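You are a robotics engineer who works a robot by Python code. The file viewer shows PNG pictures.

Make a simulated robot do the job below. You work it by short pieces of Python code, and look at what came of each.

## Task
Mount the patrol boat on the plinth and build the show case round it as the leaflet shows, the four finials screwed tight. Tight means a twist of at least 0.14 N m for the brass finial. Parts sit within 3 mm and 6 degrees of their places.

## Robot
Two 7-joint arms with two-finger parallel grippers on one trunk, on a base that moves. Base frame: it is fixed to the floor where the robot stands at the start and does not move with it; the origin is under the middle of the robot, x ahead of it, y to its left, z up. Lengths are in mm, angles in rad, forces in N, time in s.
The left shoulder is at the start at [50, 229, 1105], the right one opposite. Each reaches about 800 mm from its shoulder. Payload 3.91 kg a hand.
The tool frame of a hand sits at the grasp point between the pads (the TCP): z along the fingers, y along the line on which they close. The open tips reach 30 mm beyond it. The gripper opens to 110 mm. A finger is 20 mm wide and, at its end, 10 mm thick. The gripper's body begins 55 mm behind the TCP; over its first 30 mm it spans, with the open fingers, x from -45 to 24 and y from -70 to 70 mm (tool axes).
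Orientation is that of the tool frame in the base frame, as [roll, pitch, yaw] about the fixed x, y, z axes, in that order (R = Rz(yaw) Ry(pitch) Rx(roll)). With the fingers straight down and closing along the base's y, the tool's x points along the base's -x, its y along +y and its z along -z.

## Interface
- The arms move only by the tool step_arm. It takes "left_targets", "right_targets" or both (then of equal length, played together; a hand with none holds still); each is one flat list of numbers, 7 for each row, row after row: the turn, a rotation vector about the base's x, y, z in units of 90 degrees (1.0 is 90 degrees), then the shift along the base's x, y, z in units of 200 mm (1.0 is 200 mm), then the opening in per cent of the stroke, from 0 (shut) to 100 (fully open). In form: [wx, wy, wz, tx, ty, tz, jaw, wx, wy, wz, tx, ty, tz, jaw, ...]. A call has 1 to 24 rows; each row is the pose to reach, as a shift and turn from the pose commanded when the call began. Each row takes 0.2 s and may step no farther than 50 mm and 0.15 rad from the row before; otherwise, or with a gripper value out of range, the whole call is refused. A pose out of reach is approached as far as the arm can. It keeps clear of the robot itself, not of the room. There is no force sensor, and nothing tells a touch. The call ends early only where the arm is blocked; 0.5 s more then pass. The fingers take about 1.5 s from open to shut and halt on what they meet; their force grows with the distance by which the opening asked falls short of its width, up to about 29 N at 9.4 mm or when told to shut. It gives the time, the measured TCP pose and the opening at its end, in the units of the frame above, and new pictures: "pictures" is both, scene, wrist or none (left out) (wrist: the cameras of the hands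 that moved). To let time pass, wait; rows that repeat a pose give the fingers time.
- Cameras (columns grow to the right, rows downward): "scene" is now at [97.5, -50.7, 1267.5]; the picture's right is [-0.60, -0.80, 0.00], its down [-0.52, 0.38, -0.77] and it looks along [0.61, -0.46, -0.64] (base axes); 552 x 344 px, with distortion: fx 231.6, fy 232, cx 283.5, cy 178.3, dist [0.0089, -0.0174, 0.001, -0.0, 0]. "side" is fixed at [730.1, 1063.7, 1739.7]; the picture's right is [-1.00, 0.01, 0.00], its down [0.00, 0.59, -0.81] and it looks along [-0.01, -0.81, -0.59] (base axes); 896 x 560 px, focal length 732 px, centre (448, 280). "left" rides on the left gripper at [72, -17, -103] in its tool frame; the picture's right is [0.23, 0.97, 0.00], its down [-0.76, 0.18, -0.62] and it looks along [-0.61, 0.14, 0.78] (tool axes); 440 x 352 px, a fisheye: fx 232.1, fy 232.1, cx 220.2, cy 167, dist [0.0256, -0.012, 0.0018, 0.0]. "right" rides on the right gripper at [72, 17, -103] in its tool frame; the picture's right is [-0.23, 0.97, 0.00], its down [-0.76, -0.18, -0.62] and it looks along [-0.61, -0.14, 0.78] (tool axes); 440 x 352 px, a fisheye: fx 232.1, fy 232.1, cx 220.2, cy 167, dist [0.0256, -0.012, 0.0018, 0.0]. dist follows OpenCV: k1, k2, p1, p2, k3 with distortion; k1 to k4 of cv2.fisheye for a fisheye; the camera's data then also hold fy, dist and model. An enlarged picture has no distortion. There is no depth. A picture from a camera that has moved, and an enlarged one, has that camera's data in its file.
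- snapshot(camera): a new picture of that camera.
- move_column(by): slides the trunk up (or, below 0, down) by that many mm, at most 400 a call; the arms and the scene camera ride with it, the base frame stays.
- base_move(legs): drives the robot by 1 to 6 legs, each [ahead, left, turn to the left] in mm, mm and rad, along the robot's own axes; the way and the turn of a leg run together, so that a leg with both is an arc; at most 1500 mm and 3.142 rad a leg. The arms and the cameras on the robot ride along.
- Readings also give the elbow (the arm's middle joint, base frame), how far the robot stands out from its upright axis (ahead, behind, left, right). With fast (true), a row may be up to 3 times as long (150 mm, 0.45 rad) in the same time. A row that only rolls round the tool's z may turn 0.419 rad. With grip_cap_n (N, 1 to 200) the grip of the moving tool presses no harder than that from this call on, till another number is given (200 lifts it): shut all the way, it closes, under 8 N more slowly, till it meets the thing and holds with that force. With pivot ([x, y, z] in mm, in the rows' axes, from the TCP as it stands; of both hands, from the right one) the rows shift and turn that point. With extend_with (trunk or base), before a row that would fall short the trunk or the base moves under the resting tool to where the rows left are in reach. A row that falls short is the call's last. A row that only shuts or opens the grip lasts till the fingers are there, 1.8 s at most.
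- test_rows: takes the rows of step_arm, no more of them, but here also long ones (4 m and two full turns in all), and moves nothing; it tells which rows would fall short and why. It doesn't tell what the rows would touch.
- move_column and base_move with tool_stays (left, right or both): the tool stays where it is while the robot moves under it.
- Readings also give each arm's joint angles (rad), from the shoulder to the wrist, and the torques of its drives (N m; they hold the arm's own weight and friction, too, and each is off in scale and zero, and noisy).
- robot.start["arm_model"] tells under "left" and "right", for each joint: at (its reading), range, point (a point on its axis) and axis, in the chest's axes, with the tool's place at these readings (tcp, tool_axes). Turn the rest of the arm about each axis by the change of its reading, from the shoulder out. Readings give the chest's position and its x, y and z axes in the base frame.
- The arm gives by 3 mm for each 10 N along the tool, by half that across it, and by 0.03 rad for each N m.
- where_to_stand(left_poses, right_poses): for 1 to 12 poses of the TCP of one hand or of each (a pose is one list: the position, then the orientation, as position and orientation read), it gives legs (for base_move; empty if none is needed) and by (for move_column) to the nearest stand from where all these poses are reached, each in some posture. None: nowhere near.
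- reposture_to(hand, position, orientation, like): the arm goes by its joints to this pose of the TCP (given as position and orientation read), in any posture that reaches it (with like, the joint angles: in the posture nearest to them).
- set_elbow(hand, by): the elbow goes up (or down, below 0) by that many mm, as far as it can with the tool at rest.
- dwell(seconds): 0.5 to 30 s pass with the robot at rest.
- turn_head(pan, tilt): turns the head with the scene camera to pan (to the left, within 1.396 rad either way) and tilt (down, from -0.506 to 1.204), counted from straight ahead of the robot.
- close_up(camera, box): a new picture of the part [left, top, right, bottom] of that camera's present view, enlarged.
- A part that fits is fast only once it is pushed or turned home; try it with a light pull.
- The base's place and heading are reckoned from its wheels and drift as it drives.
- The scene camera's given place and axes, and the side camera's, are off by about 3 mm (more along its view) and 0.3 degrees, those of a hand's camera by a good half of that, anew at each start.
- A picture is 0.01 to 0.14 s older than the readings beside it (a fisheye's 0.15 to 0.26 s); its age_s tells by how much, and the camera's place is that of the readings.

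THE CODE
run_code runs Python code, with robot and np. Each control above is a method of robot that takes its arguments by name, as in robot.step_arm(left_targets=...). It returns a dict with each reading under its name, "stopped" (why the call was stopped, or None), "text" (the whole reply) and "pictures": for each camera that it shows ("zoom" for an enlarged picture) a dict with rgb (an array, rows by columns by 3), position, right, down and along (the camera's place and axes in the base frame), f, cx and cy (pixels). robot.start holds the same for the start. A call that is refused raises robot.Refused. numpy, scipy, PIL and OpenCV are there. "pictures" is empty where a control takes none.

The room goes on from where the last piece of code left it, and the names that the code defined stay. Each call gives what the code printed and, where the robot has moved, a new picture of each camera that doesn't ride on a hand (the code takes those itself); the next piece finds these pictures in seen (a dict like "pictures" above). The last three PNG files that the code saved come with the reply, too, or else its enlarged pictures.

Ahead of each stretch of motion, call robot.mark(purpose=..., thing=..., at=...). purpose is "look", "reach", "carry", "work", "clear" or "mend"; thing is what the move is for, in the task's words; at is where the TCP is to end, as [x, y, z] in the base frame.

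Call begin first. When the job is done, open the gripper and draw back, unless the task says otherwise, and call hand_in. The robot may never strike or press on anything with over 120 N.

Request:
begin()

```text
The code runs in /workdir/runs/start0.
time_s: 0.0
left_position: [415.5, -17.0, 1020.5]
left_orientation: [-3.139, 0.002, 3.141]
left_width: 110.0
left_joint angles: [1.778, 0.209, -1.485, 1.602, -1.363, 1.691, -1.728]
left_joint torques: [13.06, 1.23, 6.39, -0.5, 0.02, 0.11, 0.0]
left_elbow: [352.5, 276.6, 1170.0]
right_position: [307.1, -457.5, 1082.1]
right_orientation: [3.141, 0.0, 3.141]
right_width: 110.0
right_joint angles: [0.66, 1.67, -0.157, 1.923, -1.302, 2.011, -2.77]
right_joint torques: [5.17, 8.02, 5.42, -0.76, 0.11, 0.01, 0.1]
right_elbow: [47.2, -537.8, 1139.8]
trunk travel left (down, up): [-325.0, 178.0]
robot x, y, heading: [1.9, -3.2, 0.001]
stands out: [461.0, 295.0, 328.0, 598.0]
chest position: [0.2, -0.9, 1105.2]
chest axes: [[1.0, 0.0, 0.0], [0.0, 1.0, 0.0], [0.0, 0.0, 1.0]]
head pan, tilt: [-0.641, 0.7]
at 0 s; pictures: scene, side
```

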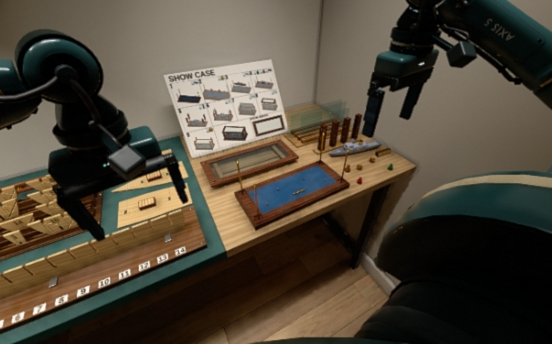

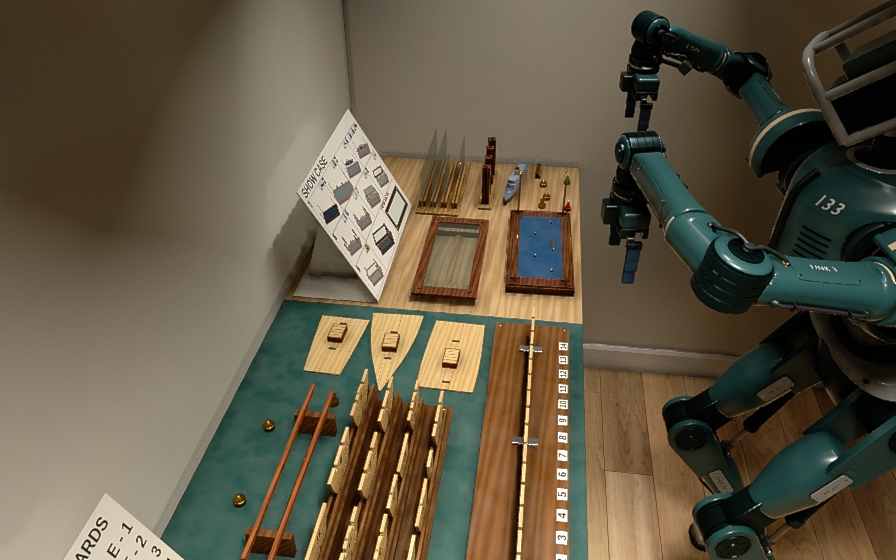

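```python
from PIL import Image
import cv2, json
print(robot.start.keys())
print(robot.start['arm_model'])
def sv(p,name): Image.fromarray(p['rgb']).save(name)
r=robot.close_up(camera='scene',box=[160,55,295,160]); print(r['text']); sv(r['pictures']['zoom'],'a.png')
r=robot.close_up(camera='scene',box=[285,90,420,200]); sv(r['pictures']['zoom'],'b.png')
r=robot.close_up(camera='side',box=[400,120,600,320]); sv(r['pictures']['zoom'],'c.png')
print({k:v for k,v in r['pictures']['zoom'].items() if k!='rgb'}, r['pictures']['zoom']['rgb'].shape)
```

```text
dict_keys(['stopped', 'text', 'time_s', 'left_position', 'left_orientation', 'left_width', 'left_joint angles', 'left_joint torques', 'left_elbow', 'right_position', 'right_orientation', 'right_width', 'right_joint angles', 'right_joint torques', 'right_elbow', 'trunk travel left (down, up)', 'robot x, y, heading', 'stands out', 'chest position', 'chest axes', 'head pan, tilt', 'pictures', 'arm_model'])
{'left': {'at': [1.77814, 0.20909, -1.48458, 1.60186, -1.3624, 1.6914, -1.72753], 'range': [[-1.15192, 2.96706], [-0.40143, 2.56563], [-2.56563, 2.56563], [0.03491, 2.51327], [-2.86234, 2.86234], [-2.00713, 2.00713], [-3.00197, 3.00197]], 'point': [[50.0, 164.6, 0.0], [50.0, 229.0, 0.0], [139.0, 248.3, 18.7], [350.4, 273.8, 65.0], [384.6, 183.3, 80.7], [416.2, -16.8, 105.2], [416.1, -16.8, 50.2]], 'axis': [[0.0, -1.0, 0.0], [-0.2059, 0.0, 0.9786], [-0.9573, -0.2075, -0.2014], [0.2226, -0.0842, -0.9713], [-0.1549, 0.9806, -0.1205], [0.9878, 0.156, -0.0002], [0.0001, 0.0002, 1.0]], 'slides': [False, False, False, False, False, False, False], 'tcp': [416.1, -16.8, -84.8], 'tool_axes': [[-1.0, 0.0001, 0.0001], [0.0001, 1.0, -0.0002], [-0.0001, -0.0002, -1.0]]}, 'right': {'at': [0.65921, 1.67045, -0.15673, 1.92335, -1.30202, 2.00992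, -2.76949], 'range': [[-1.15192, 2.96706], [-0.40143, 2.56563], [-2.56563, 2.56563], [0.03491, 2.51327], [-2.86234, 2.86234], [-2.00713, 2.00713], [-3.00197, 3.00197]], 'point': [[50.0, -164.6, 0.0], [50.0, -229.0, 0.0], [44.3, -321.5, 7.3], [48.6, -537.8, 34.0], [134.5, -525.0, 79.7], [306.5, -457.8, 166.4], [306.5, -457.8, 111.4]], 'axis': [[0.0, -1.0, 0.0], [-0.7905, 0.0, -0.6124], [-0.0609, -0.995, 0.0786], [-0.4785, 0.0983, 0.8726], [0.8431, 0.329, 0.4253], [-0.3636, 0.9316, 0.0], [0.0001, 0.0001, -1.0]], 'slides': [False, False, False, False, False, False, False], 'tcp': [306.5, -457.8, -23.6], 'tool_axes': [[-1.0, 0.0, -0.0001], [0.0, 1.0, 0.0001], [0.0001, 0.0001, -1.0]]}}
3.30 times; it has an f, cx and cy of its own
{'position': array([ 730.1, 1063.7, 1739.7]), 'right': array([-1.    ,  0.0083,  0.    ]), 'down': array([ 0.0049,  0.5887, -0.8083]), 'along': array([-0.0067, -0.8083, -0.5888]), 'f': 2048.2, 'cx': 302.4, 'cy': 448.0, 'age_s': 0.02} (560, 896, 3)
at 0 s; pictures: a.png, b.png, c.png
```

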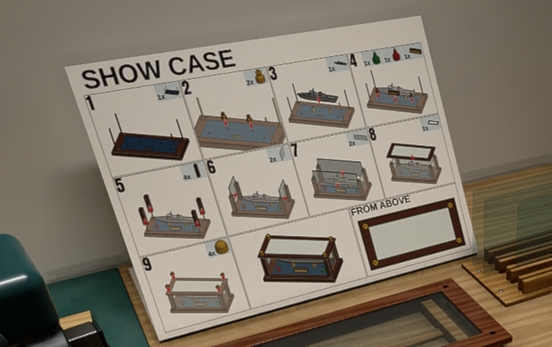

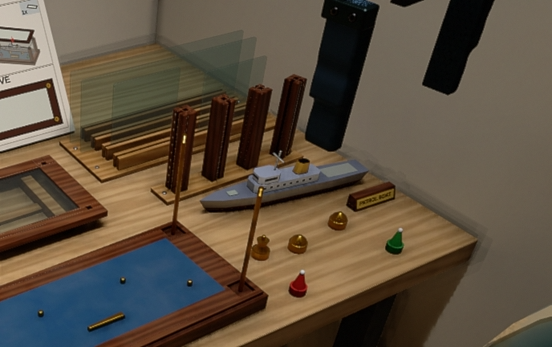

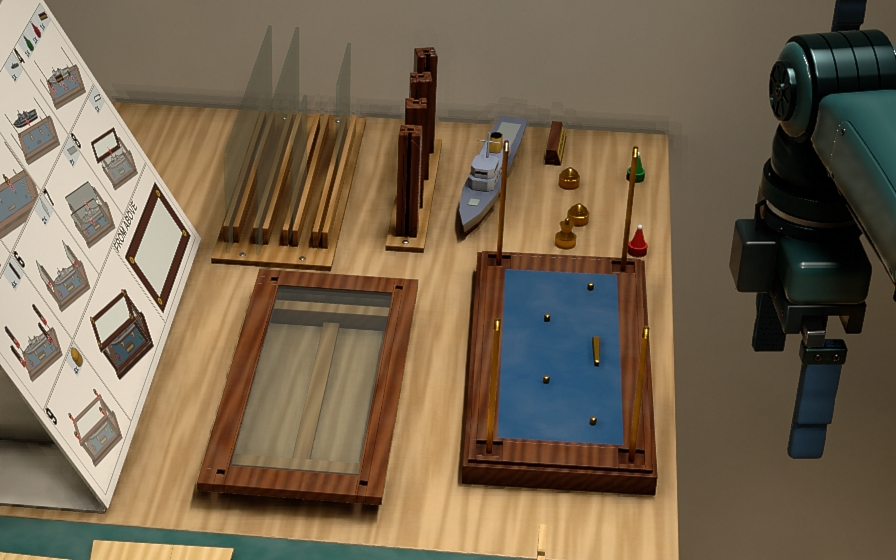

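```python
def cu(cam,box,name=None,scale=1):
    r=robot.close_up(camera=cam,box=[float(b) for b in box]); p=r['pictures']['zoom']
    if name:
        im=Image.fromarray(p['rgb'])
        if scale!=1: im=im.resize((int(im.width*scale),int(im.height*scale)),Image.LANCZOS)
        im.save(name)
    return p
p=cu('scene',[165,68,230,110],'a.png',2);print(p['f'])
p=cu('scene',[218,60,283,102],'b.png',2)
p=cu('scene',[175,95,240,137],'c.png',2)
```

```text
1908.2
at 0 s; pictures: a.png, b.png, c.png
```

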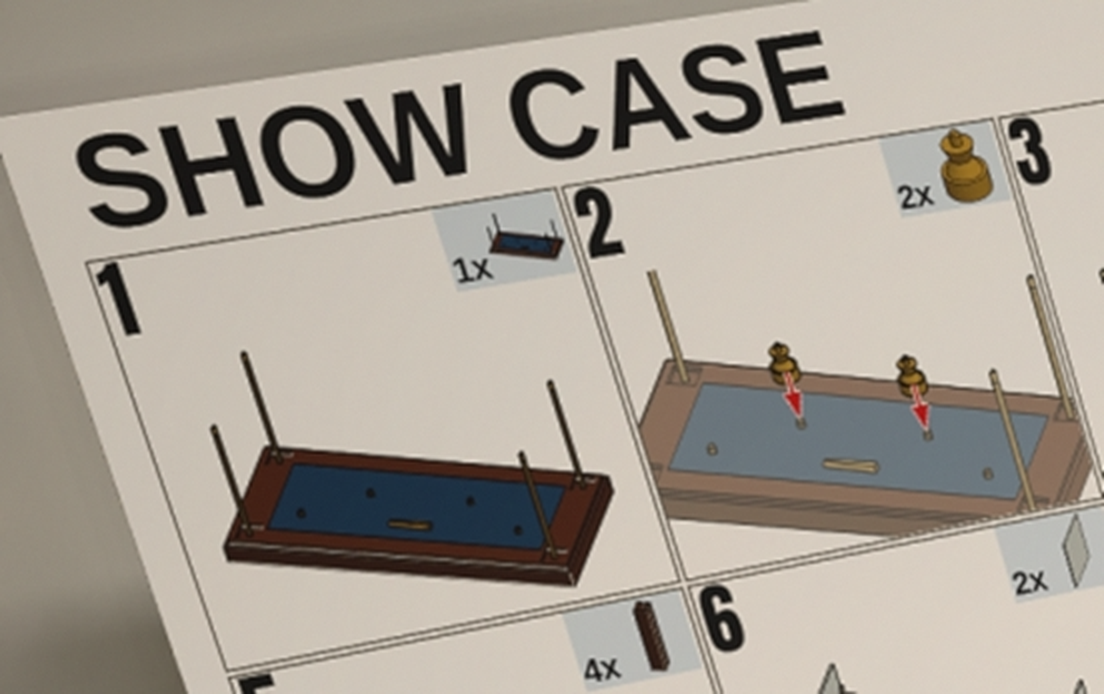

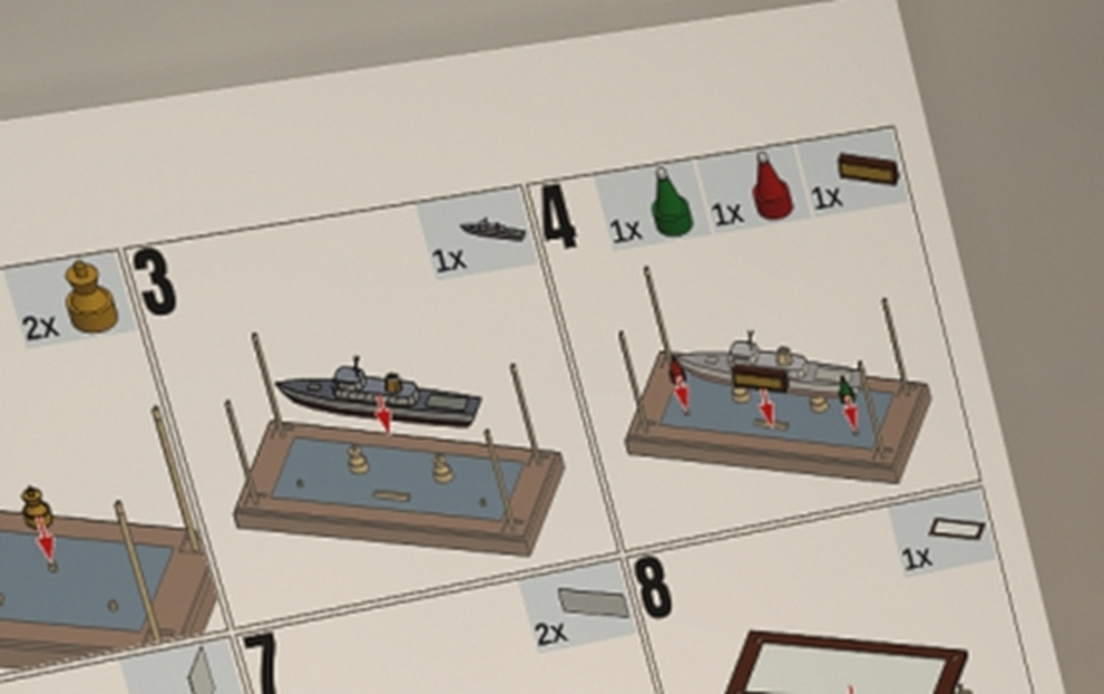

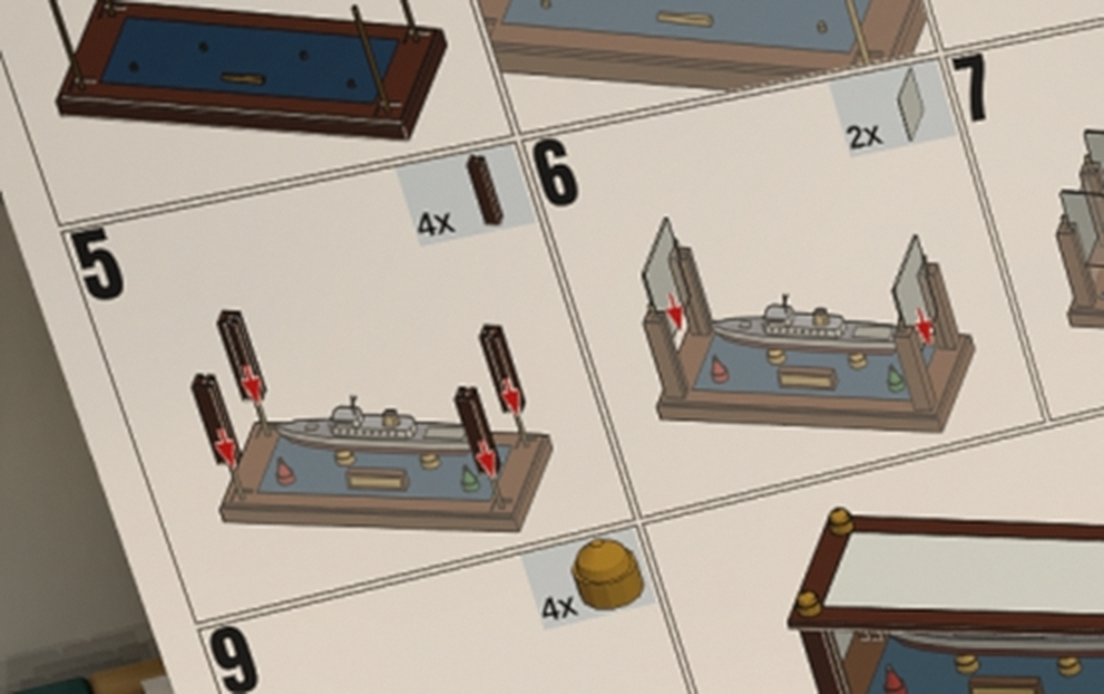

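```python
p=cu('scene',[225,85,290,127],'a.png',2)
p=cu('scene',[185,115,255,160],'b.png',2)
p=cu('scene',[235,105,295,145],'c.png',2)
```

```text
at 0 s; pictures: a.png, b.png, c.png
```

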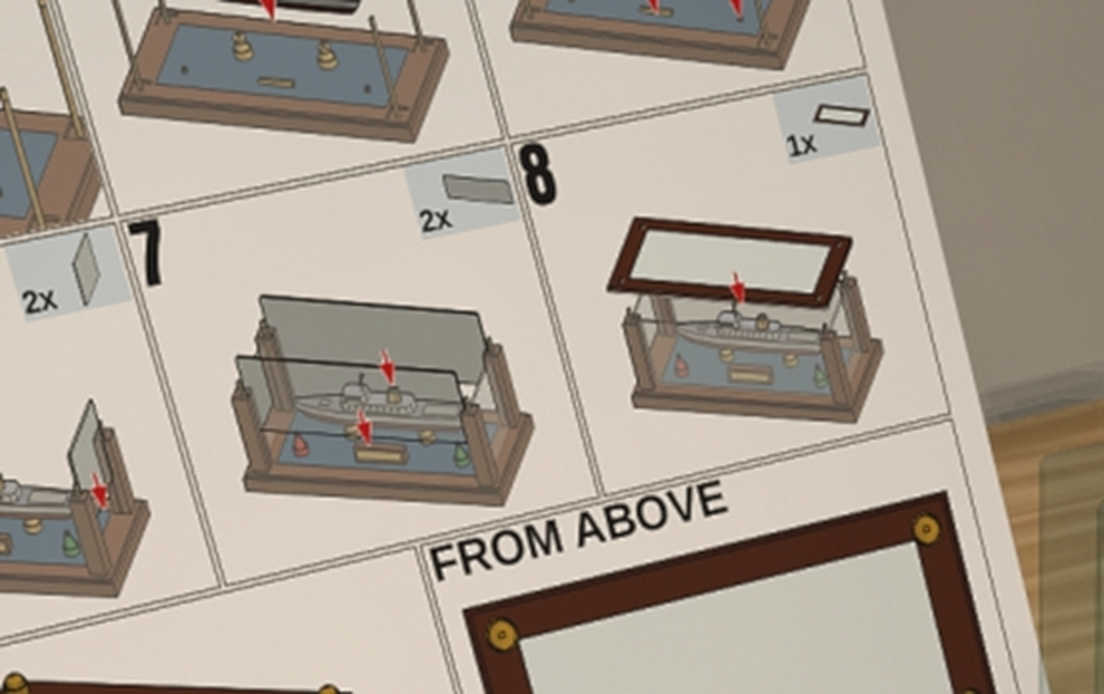

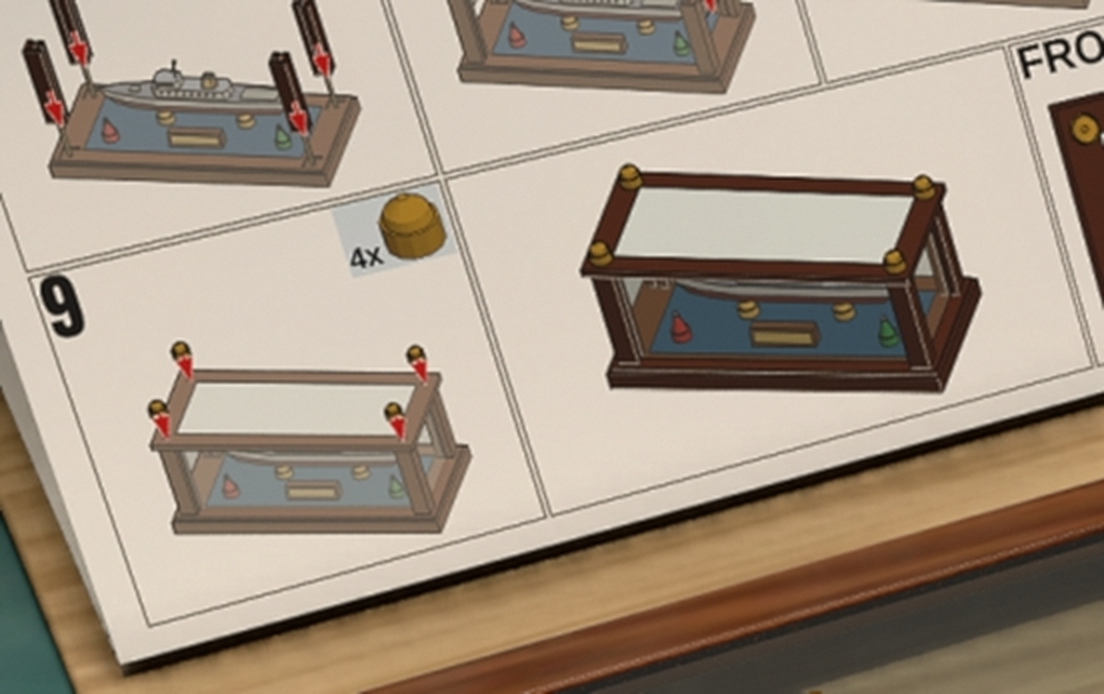

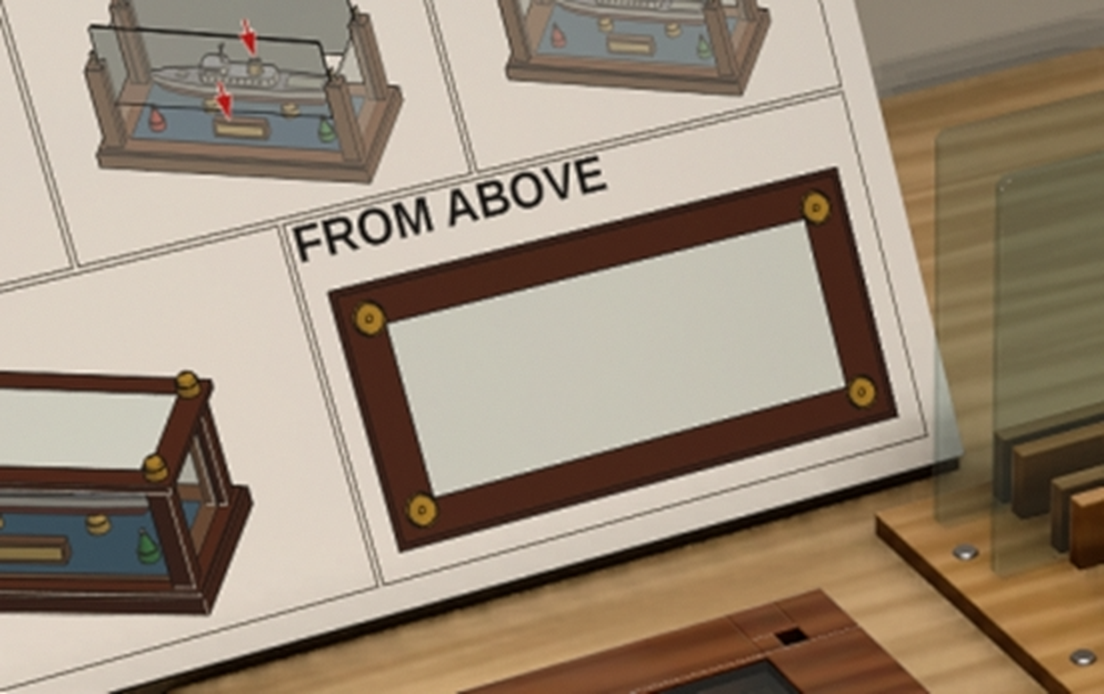

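```python
p=cu('side',[470,130,600,215],'a.png')
p=cu('side',[480,195,610,300],'b.png')
p=cu('side',[190,380,400,560],'c.png')
```

```text
at 0 s; pictures: a.png, b.png, c.png
```

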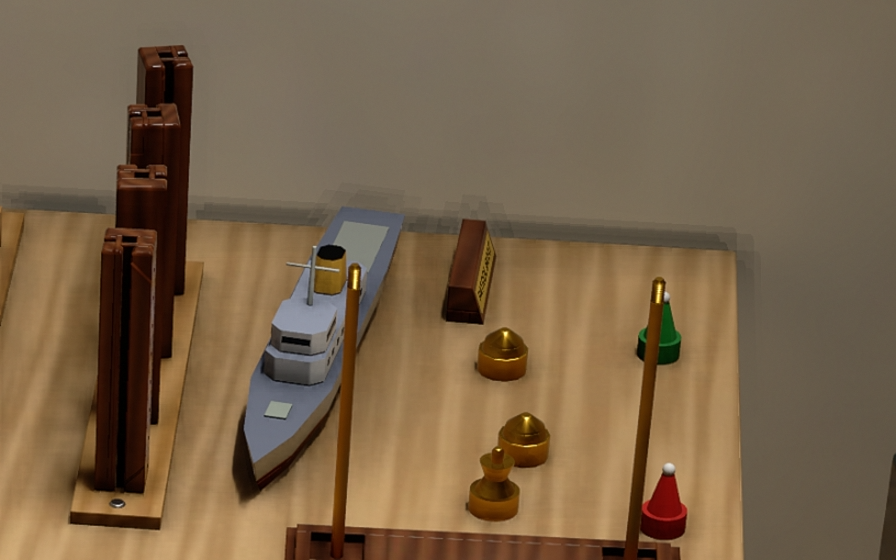

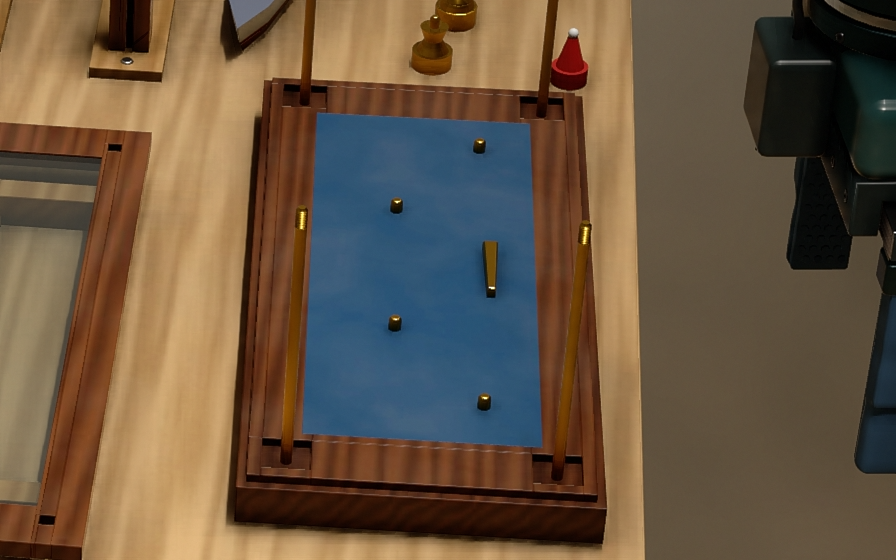

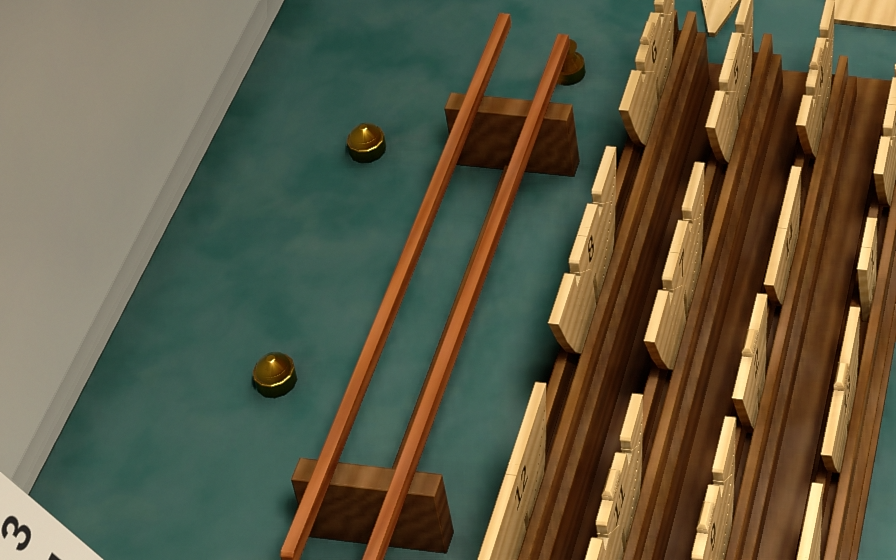

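```python
p=cu('side',[255,370,385,450],'a.png')
p=cu('side',[0,280,448,560],'b.png')
p=cu('side',[400,115,530,220],'c.png')
```

```text
at 0 s; pictures: a.png, b.png, c.png
```

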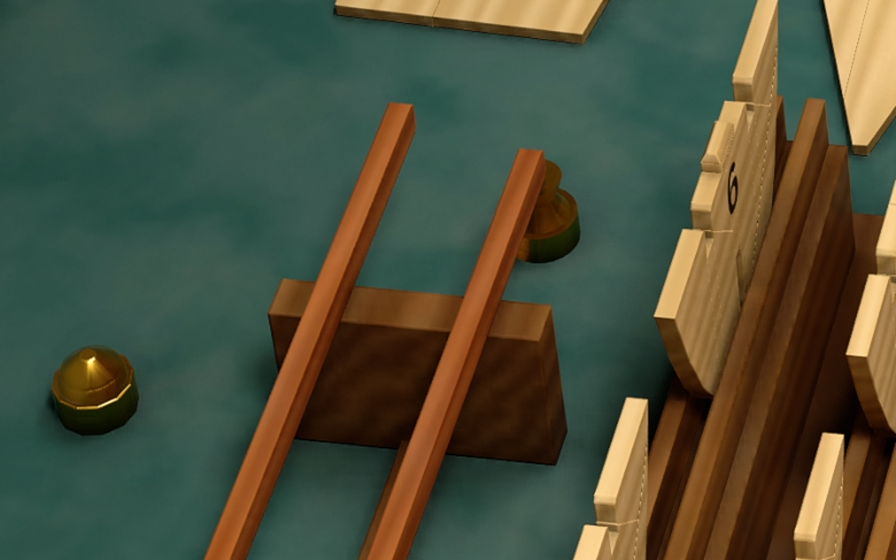

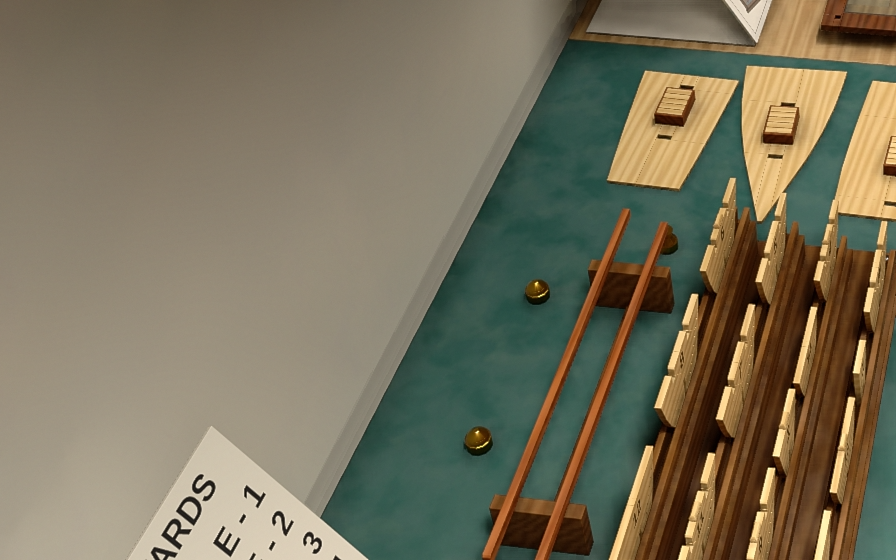

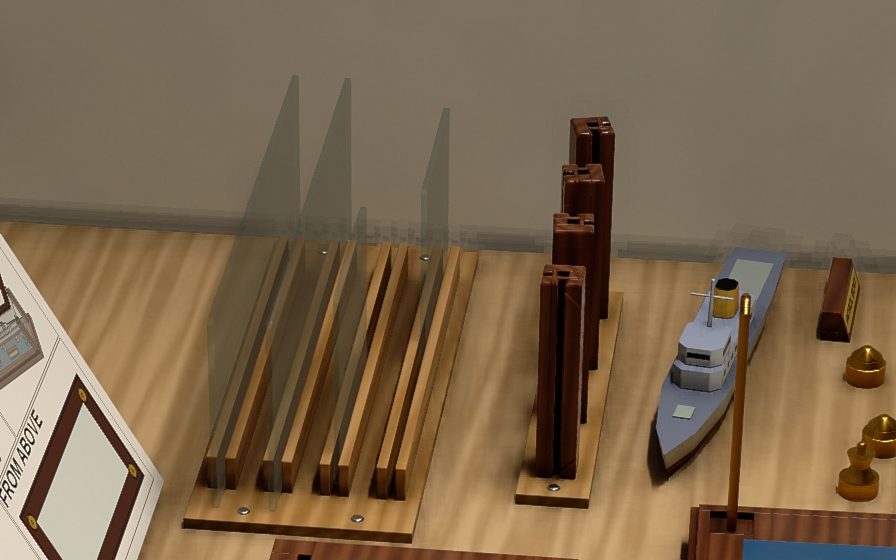

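```python
import pickle
from scipy.spatial.transform import Rotation as Rot
from scipy.optimize import least_squares
np.set_printoptions(precision=2,suppress=True,linewidth=160)
P={}
def ray(p,u,v):
    u=float(u);v=float(v)
    m=p.get('model'); 
    fy=p.get('fy',p['f'])
    if 'dist' in p and p['dist'] is not None and len(p['dist'])>0:
        K=np.array([[p['f'],0,p['cx']],[0,fy,p['cy']],[0,0,1.]])
        if len(p['dist'])==4:
            xy=cv2.fisheye.undistortPoints(np.array([[[u,v]]]),K,np.array(p['dist'],float))[0,0]
        else:
            xy=cv2.undistortPoints(np.array([[[u,v]]]),K,np.array(p['dist'],float))[0,0]
    else: xy=((u-p['cx'])/p['f'],(v-p['cy'])/fy)
    d=np.array(p['right'])*xy[0]+np.array(p['down'])*xy[1]+np.array(p['along'])
    return np.array(p['position'],float),d/np.linalg.norm(d)
def proj(p,X):
    X=np.atleast_2d(np.array(X,float))-np.array(p['position'])
    c=np.stack([X@np.array(p['right']),X@np.array(p['down']),X@np.array(p['along'])],1)
    fy=p.get('fy',p['f'])
    if 'dist' in p and p['dist'] is not None and len(p['dist'])>0:
        K=np.array([[p['f'],0,p['cx']],[0,fy,p['cy']],[0,0,1.]])
        if len(p['dist'])==4:
            uv=cv2.fisheye.projectPoints(c[:,None,:],np.zeros(3),np.zeros(3),K,np.array(p['dist'],float))[0][:,0]
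        else: uv=cv2.projectPoints(c,np.zeros(3),np.zeros(3),K,np.array(p['dist'],float))[0][:,0]
    else: uv=np.stack([p['cx']+p['f']*c[:,0]/c[:,2],p['cy']+fy*c[:,1]/c[:,2]],1)
    return uv
def onz(p,u,v,z):
    o,d=ray(p,u,v); return o+d*(z-o[2])/d[2]
def tri(*obs):
    A=np.zeros((3,3));b=np.zeros(3);rs=[]
    for p,u,v in obs:
        o,d=ray(p,u,v);M=np.eye(3)-np.outer(d,d);A+=M;b+=M@o;rs.append((o,M))
    X=np.linalg.solve(A,b)
    return X,[round(float(np.linalg.norm(M@(X-o))),2) for o,M in rs]
def show(p,name,scale=1,pts=None,lines=None,grid=0,gamma=1.0,crop=None):
    rgb=p['rgb']
    if gamma!=1: rgb=(255*(rgb/255.)**gamma).astype(np.uint8)
    im=cv2.resize(rgb,None,fx=scale,fy=scale,interpolation=cv2.INTER_CUBIC)
    def T(uv): return (np.array(uv)+0.5)*scale-0.5
    if lines is not None:
        for L in lines:
            L=np.array(L,float); 
            LL=np.concatenate([np.linspace(a,b,8) for a,b in zip(L[:-1],L[1:])])
            cv2.polylines(im,[np.round(T(proj(p,LL))*16).astype(np.int32)],False,(0,255,0),1,cv2.LINE_AA,4)
    if pts is not None:
        for uv in T(proj(p,pts)):
            cv2.drawMarker(im,tuple(int(round(x)) for x in uv),(255,0,255),cv2.MARKER_CROSS,9,1)
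    Image.fromarray(im).save(name)
P['sc1']=cu('scene',[225,135,365,235]); show(P['sc1'],'a.png',2)
P['sd1']=cu('side',[470,190,610,305]); show(P['sd1'],'b.png',1)
for k in('sc1','sd1'): print({a:b for a,b in P[k].items() if a!='rgb'})
r=robot.snapshot(camera='right'); print({a:b for a,b in r['pictures']['right'].items() if a!='rgb'}); show(r['pictures']['right'],'c.png',2)
```

```text
{'position': array([  97.5,  -50.7, 1267.5]), 'right': array([-0.6, -0.8,  0. ]), 'down': array([-0.52,  0.38, -0.77]), 'along': array([ 0.61, -0.46, -0.64]), 'f': 804.5, 'cx': 236.0, 'cy': 150.2, 'age_s': 0.019}
{'position': array([ 730.1, 1063.7, 1739.7]), 'right': array([-1.  ,  0.01,  0.  ]), 'down': array([ 0.  ,  0.59, -0.81]), 'along': array([-0.01, -0.81, -0.59]), 'f': 3562.0, 'cx': 0.0, 'cy': 438.3, 'age_s': 0.02}
{'position': array([ 235.1, -440.9, 1185.7]), 'right': array([ 0.23,  0.97, -0.  ]), 'down': array([ 0.76, -0.18,  0.62]), 'along': array([ 0.61, -0.14, -0.78]), 'f': 232.1, 'cx': 220.2, 'cy': 167.0, 'fy': 232.1, 'dist': array([ 0.03, -0.01,  0.  ,  0.  ]), 'model': 'fisheye', 'age_s': 0.162}
at 0 s; pictures: a.png, b.png, c.png
```

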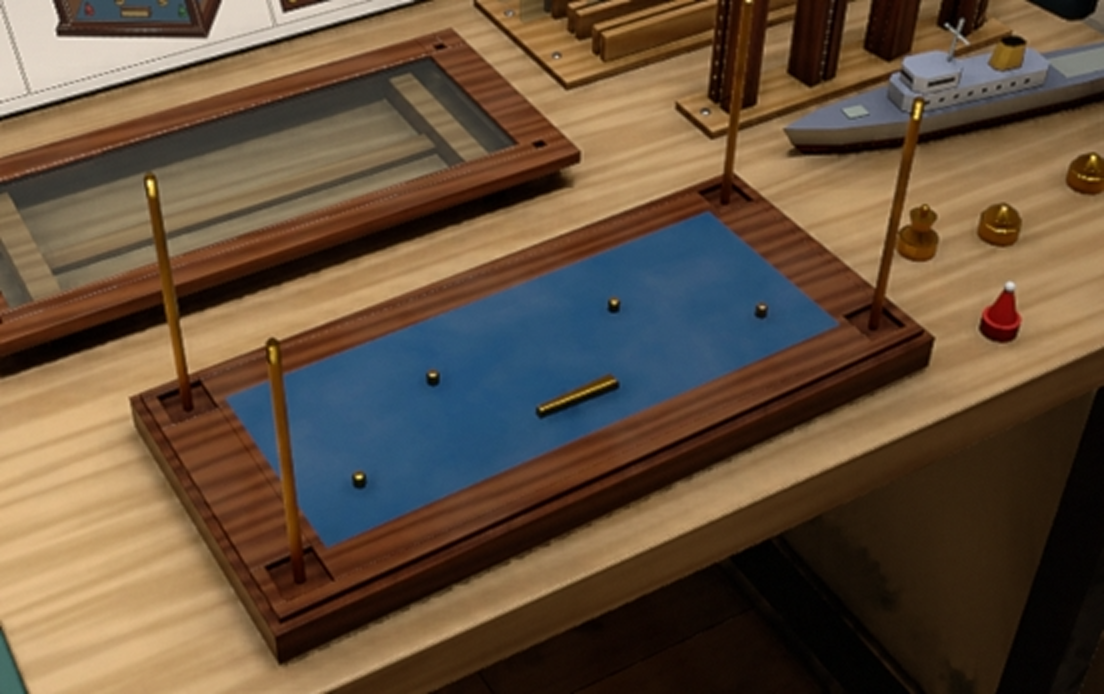

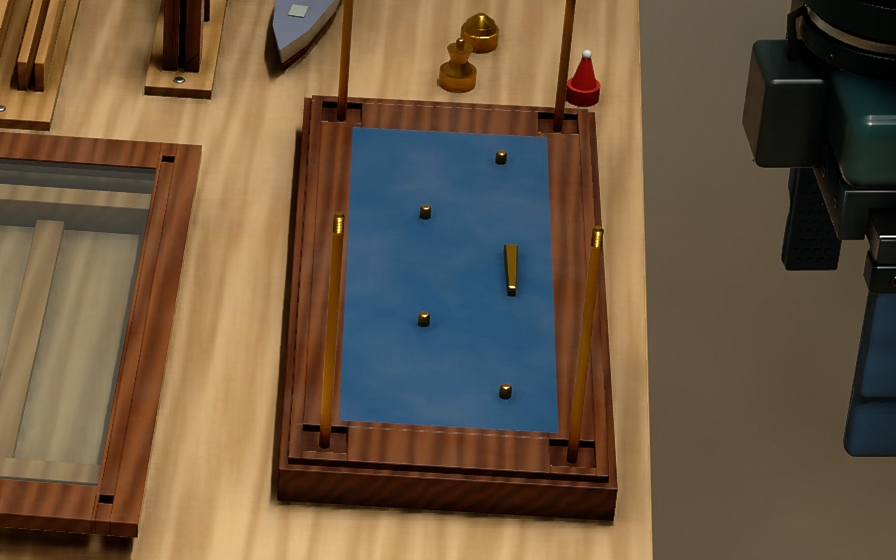

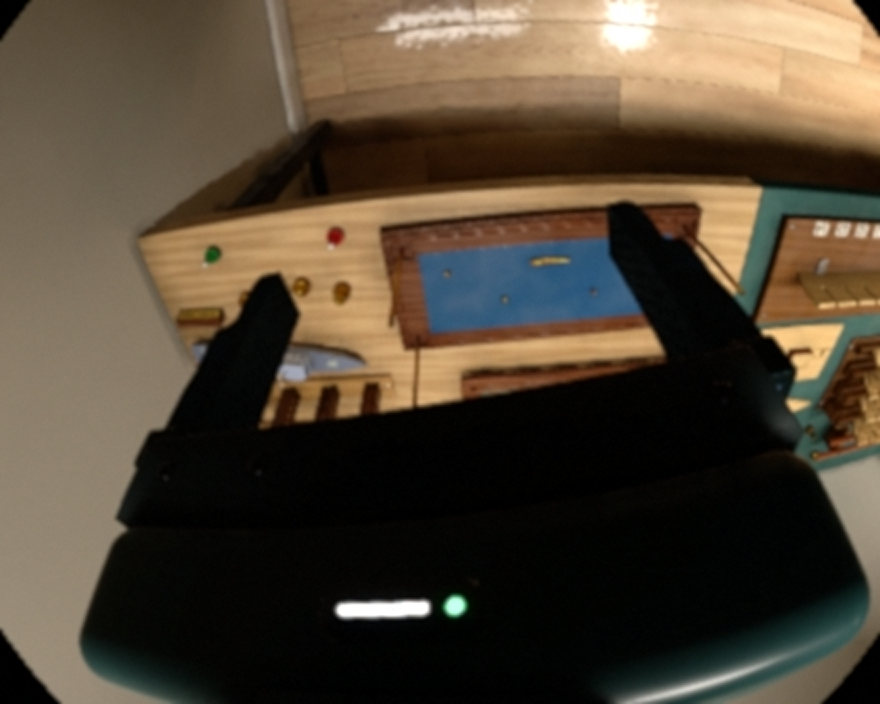

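```python
def S(p,U,V,s=2): return (p,(U+0.5)/s-0.5,(V+0.5)/s-0.5)
a,b=P['sc1'],P['sd1']
pairs={'pegL_top':((433,374),(424,315)),'pegR_top':((614,301),(425.5,208)),'buoyL':((360,476),(505,387)),'buoyR':((761,307),(501,153)),
'rodFL_top':((273,341),(598,229)),'rodBL_top':((150,176),(339,216)),'rodFL_bot':((299,581),(572,461)),'rodBL_bot':((187,408),(324,446)),'rodBR_bot':((726,201),(342,120)),'rodFR_bot':((874,328),(560,131)),
'blueFL':((326,547),(558,432)),'blueBL':((226,398),(340,420)),'blueBR':((710,211),(353,127)),'blueFR':((838,325),(547,137)),
'cornerFL_bot':((281,662),(613,521)),'cornerFL_top':((276,633),(616,487)),'cornerBL_top':((131,399),(279,469)),'lidFR':((580,153),(201,146)),'lidholeFR':((539,144),(168,159)),
'red_top':((1010,287),(586,54)),'ped_top':((925,205),(460,39)),'fin1top':((1002,203),(481,13))}
for k,(x,y) in pairs.items():
    print(k,*tri(S(a,*x),S(b,*y,1)))
```

```text
pegL_top [ 518.11 -341.53  791.36] [3.48, 3.48]
pegR_top [ 507.53 -435.21  792.49] [3.74, 3.74]
buoyL [ 486.88 -282.87  790.54] [3.49, 3.49]
buoyR [ 463.84 -485.14  793.52] [3.61, 3.61]
rodFL_top [ 461.47 -237.15  906.3 ] [3.16, 3.16]
rodBL_top [ 572.39 -249.58  905.51] [2.94, 2.94]
rodFL_bot [ 461.58 -237.33  781.49] [3.69, 3.69]
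rodBL_bot [ 572.85 -249.76  781.45] [3.44, 3.44]
rodBR_bot [ 539.89 -536.49  783.9 ] [4.72, 4.72]
rodFR_bot [ 428.33 -522.39  785.01] [4.66, 4.66]
blueFL [ 466.19 -252.99  786.42] [3.63, 3.63]
blueBL [ 564.46 -264.69  785.32] [3.46, 3.46]
blueBR [ 535.55 -521.29  787.96] [3.99, 3.99]
blueFR [ 437.14 -507.7   789.4 ] [3.8, 3.8]
cornerFL_bot [ 444.71 -217.15  763.27] [4.51, 4.51]
cornerFL_top [ 444.84 -216.84  782.04] [3.8, 3.8]
cornerBL_top [ 594.32 -233.81  779.95] [3.1, 3.1]
lidFR [ 614.8  -504.19  786.43] [3.17, 3.17]
lidholeFR [ 632.51 -490.98  787.27] [3.56, 3.56]
red_top [ 406.03 -587.17  792.79] [4.01, 4.01]
ped_top [ 471.23 -603.25  793.36] [4.23, 4.23]
fin1top [ 454.74 -642.85  786.9 ] [4.19, 4.19]
at 0 s; pictures: none, as the robot has not moved
```

```python
sd=seen['side'] if 'side' in seen else robot.start['pictures']['side']
for n,(u,v) in {'finA':(268.5,427),'finB':(239,502),'ped':(335,403),'tblFR':(580,168),'tblFL':(582,322),'matF':(585,550),'tblBL':(286,299),'matB':(170,525),'panes0':(417,212),'panes1':(460,215),'post0':(484,207),'stand':(308,431),'stand2':(336,435),'green':(567,184),'plate':(538,177),'bow':(504,203),'stern':(523,167)}.items():
    print(n,onz(sd,u,v,765))
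print(robot.start['text'])
r=robot.snapshot(camera='left'); show(r['pictures']['left'],'a.png',2)
p=cu('side',[600,200,896,560],'b.png')
```

```text
finA [1041.06  165.81  765.  ]
finB [1057.88  325.16  765.  ]
ped [929.96 107.99 765.  ]
tblFR [ 336.27 -816.23  765.  ]
tblFL [ 439.16 -122.4   765.  ]
matF [518.96 416.07 765.  ]
tblBL [1073.58 -206.79  765.  ]
matB [1155.33  367.1   765.  ]
panes0 [ 796.94 -574.61  765.  ]
panes1 [ 685.72 -558.63  765.  ]
post0 [ 621.91 -598.68  765.  ]
stand [969.63 175.79 765.  ]
stand2 [919.18 185.49 765.  ]
green [ 386.79 -721.68  765.  ]
plate [ 462.46 -762.99  765.  ]
bow [ 568.   -619.06  765.  ]
stern [ 499.03 -823.76  765.  ]
time_s: 0.0
left_position: [415.5, -17.0, 1020.5]
left_orientation: [-3.139, 0.002, 3.141]
left_width: 110.0
left_joint angles: [1.778, 0.209, -1.485, 1.602, -1.363, 1.691, -1.728]
left_joint torques: [13.06, 1.23, 6.39, -0.5, 0.02, 0.11, 0.0]
left_elbow: [352.5, 276.6, 1170.0]
right_position: [307.1, -457.5, 1082.1]
right_orientation: [3.141, 0.0, 3.141]
right_width: 110.0
right_joint angles: [0.66, 1.67, -0.157, 1.923, -1.302, 2.011, -2.77]
right_joint torques: [5.17, 8.02, 5.42, -0.76, 0.11, 0.01, 0.1]
right_elbow: [47.2, -537.8, 1139.8]
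trunk travel left (down, up): [-325.0, 178.0]
robot x, y, heading: [1.9, -3.2, 0.001]
stands out: [461.0, 295.0, 328.0, 598.0]
chest position: [0.2, -0.9, 1105.2]
chest axes: [[1.0, 0.0, 0.0], [0.0, 1.0, 0.0], [0.0, 0.0, 1.0]]
head pan, tilt: [-0.641, 0.7]
at 0 s; pictures: a.png, b.png
```

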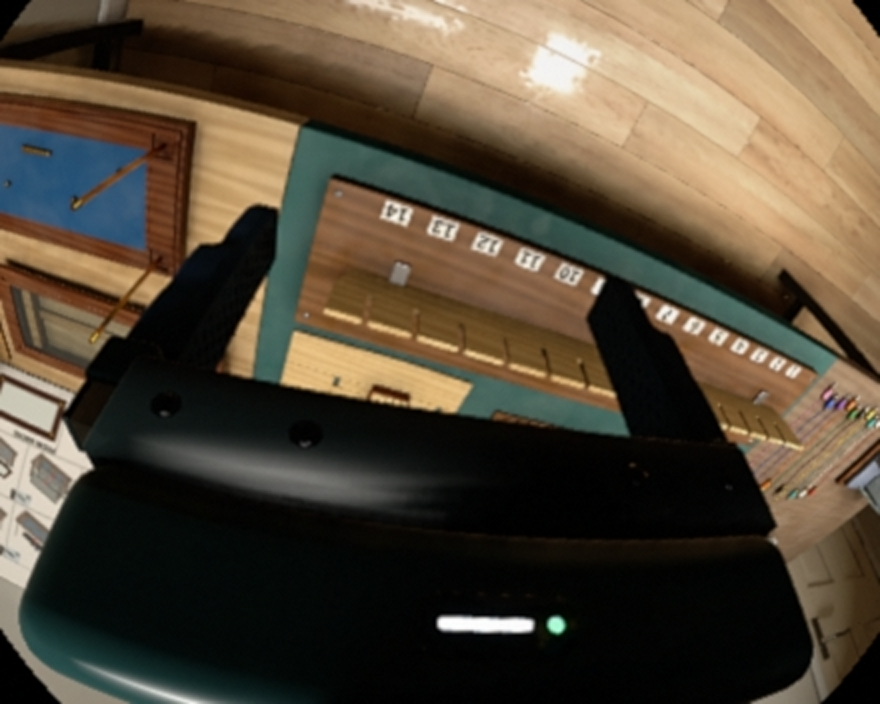

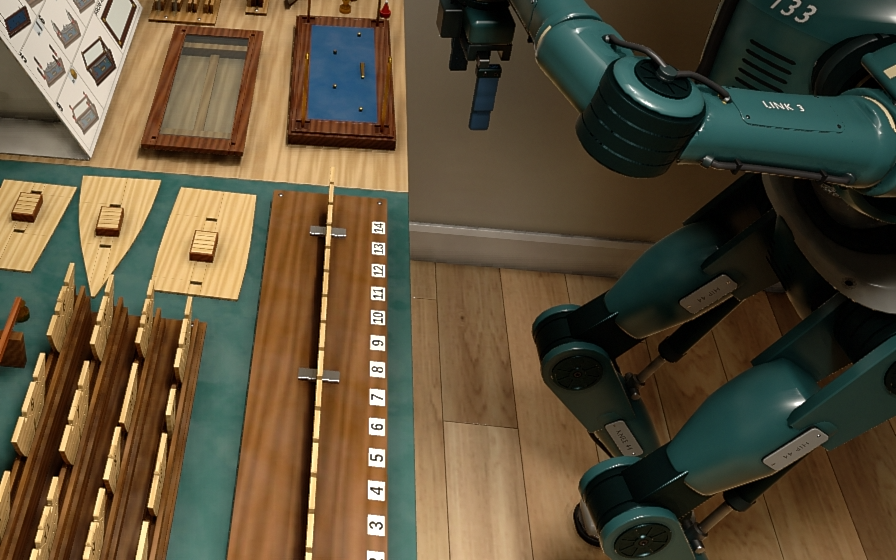

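```python
P['lid_sd']=cu('side',[380,212,530,306]); show(P['lid_sd'],'a.png',1.5,gamma=0.7)
P['lid_sc']=cu('scene',[195,130,305,195]); show(P['lid_sc'],'b.png',2.5,gamma=0.7)
P['post_sc']=cu('scene',[305,105,385,160]); show(P['post_sc'],'c.png',2.5,gamma=0.6)
```

```text
at 0 s; pictures: a.png, b.png, c.png
```

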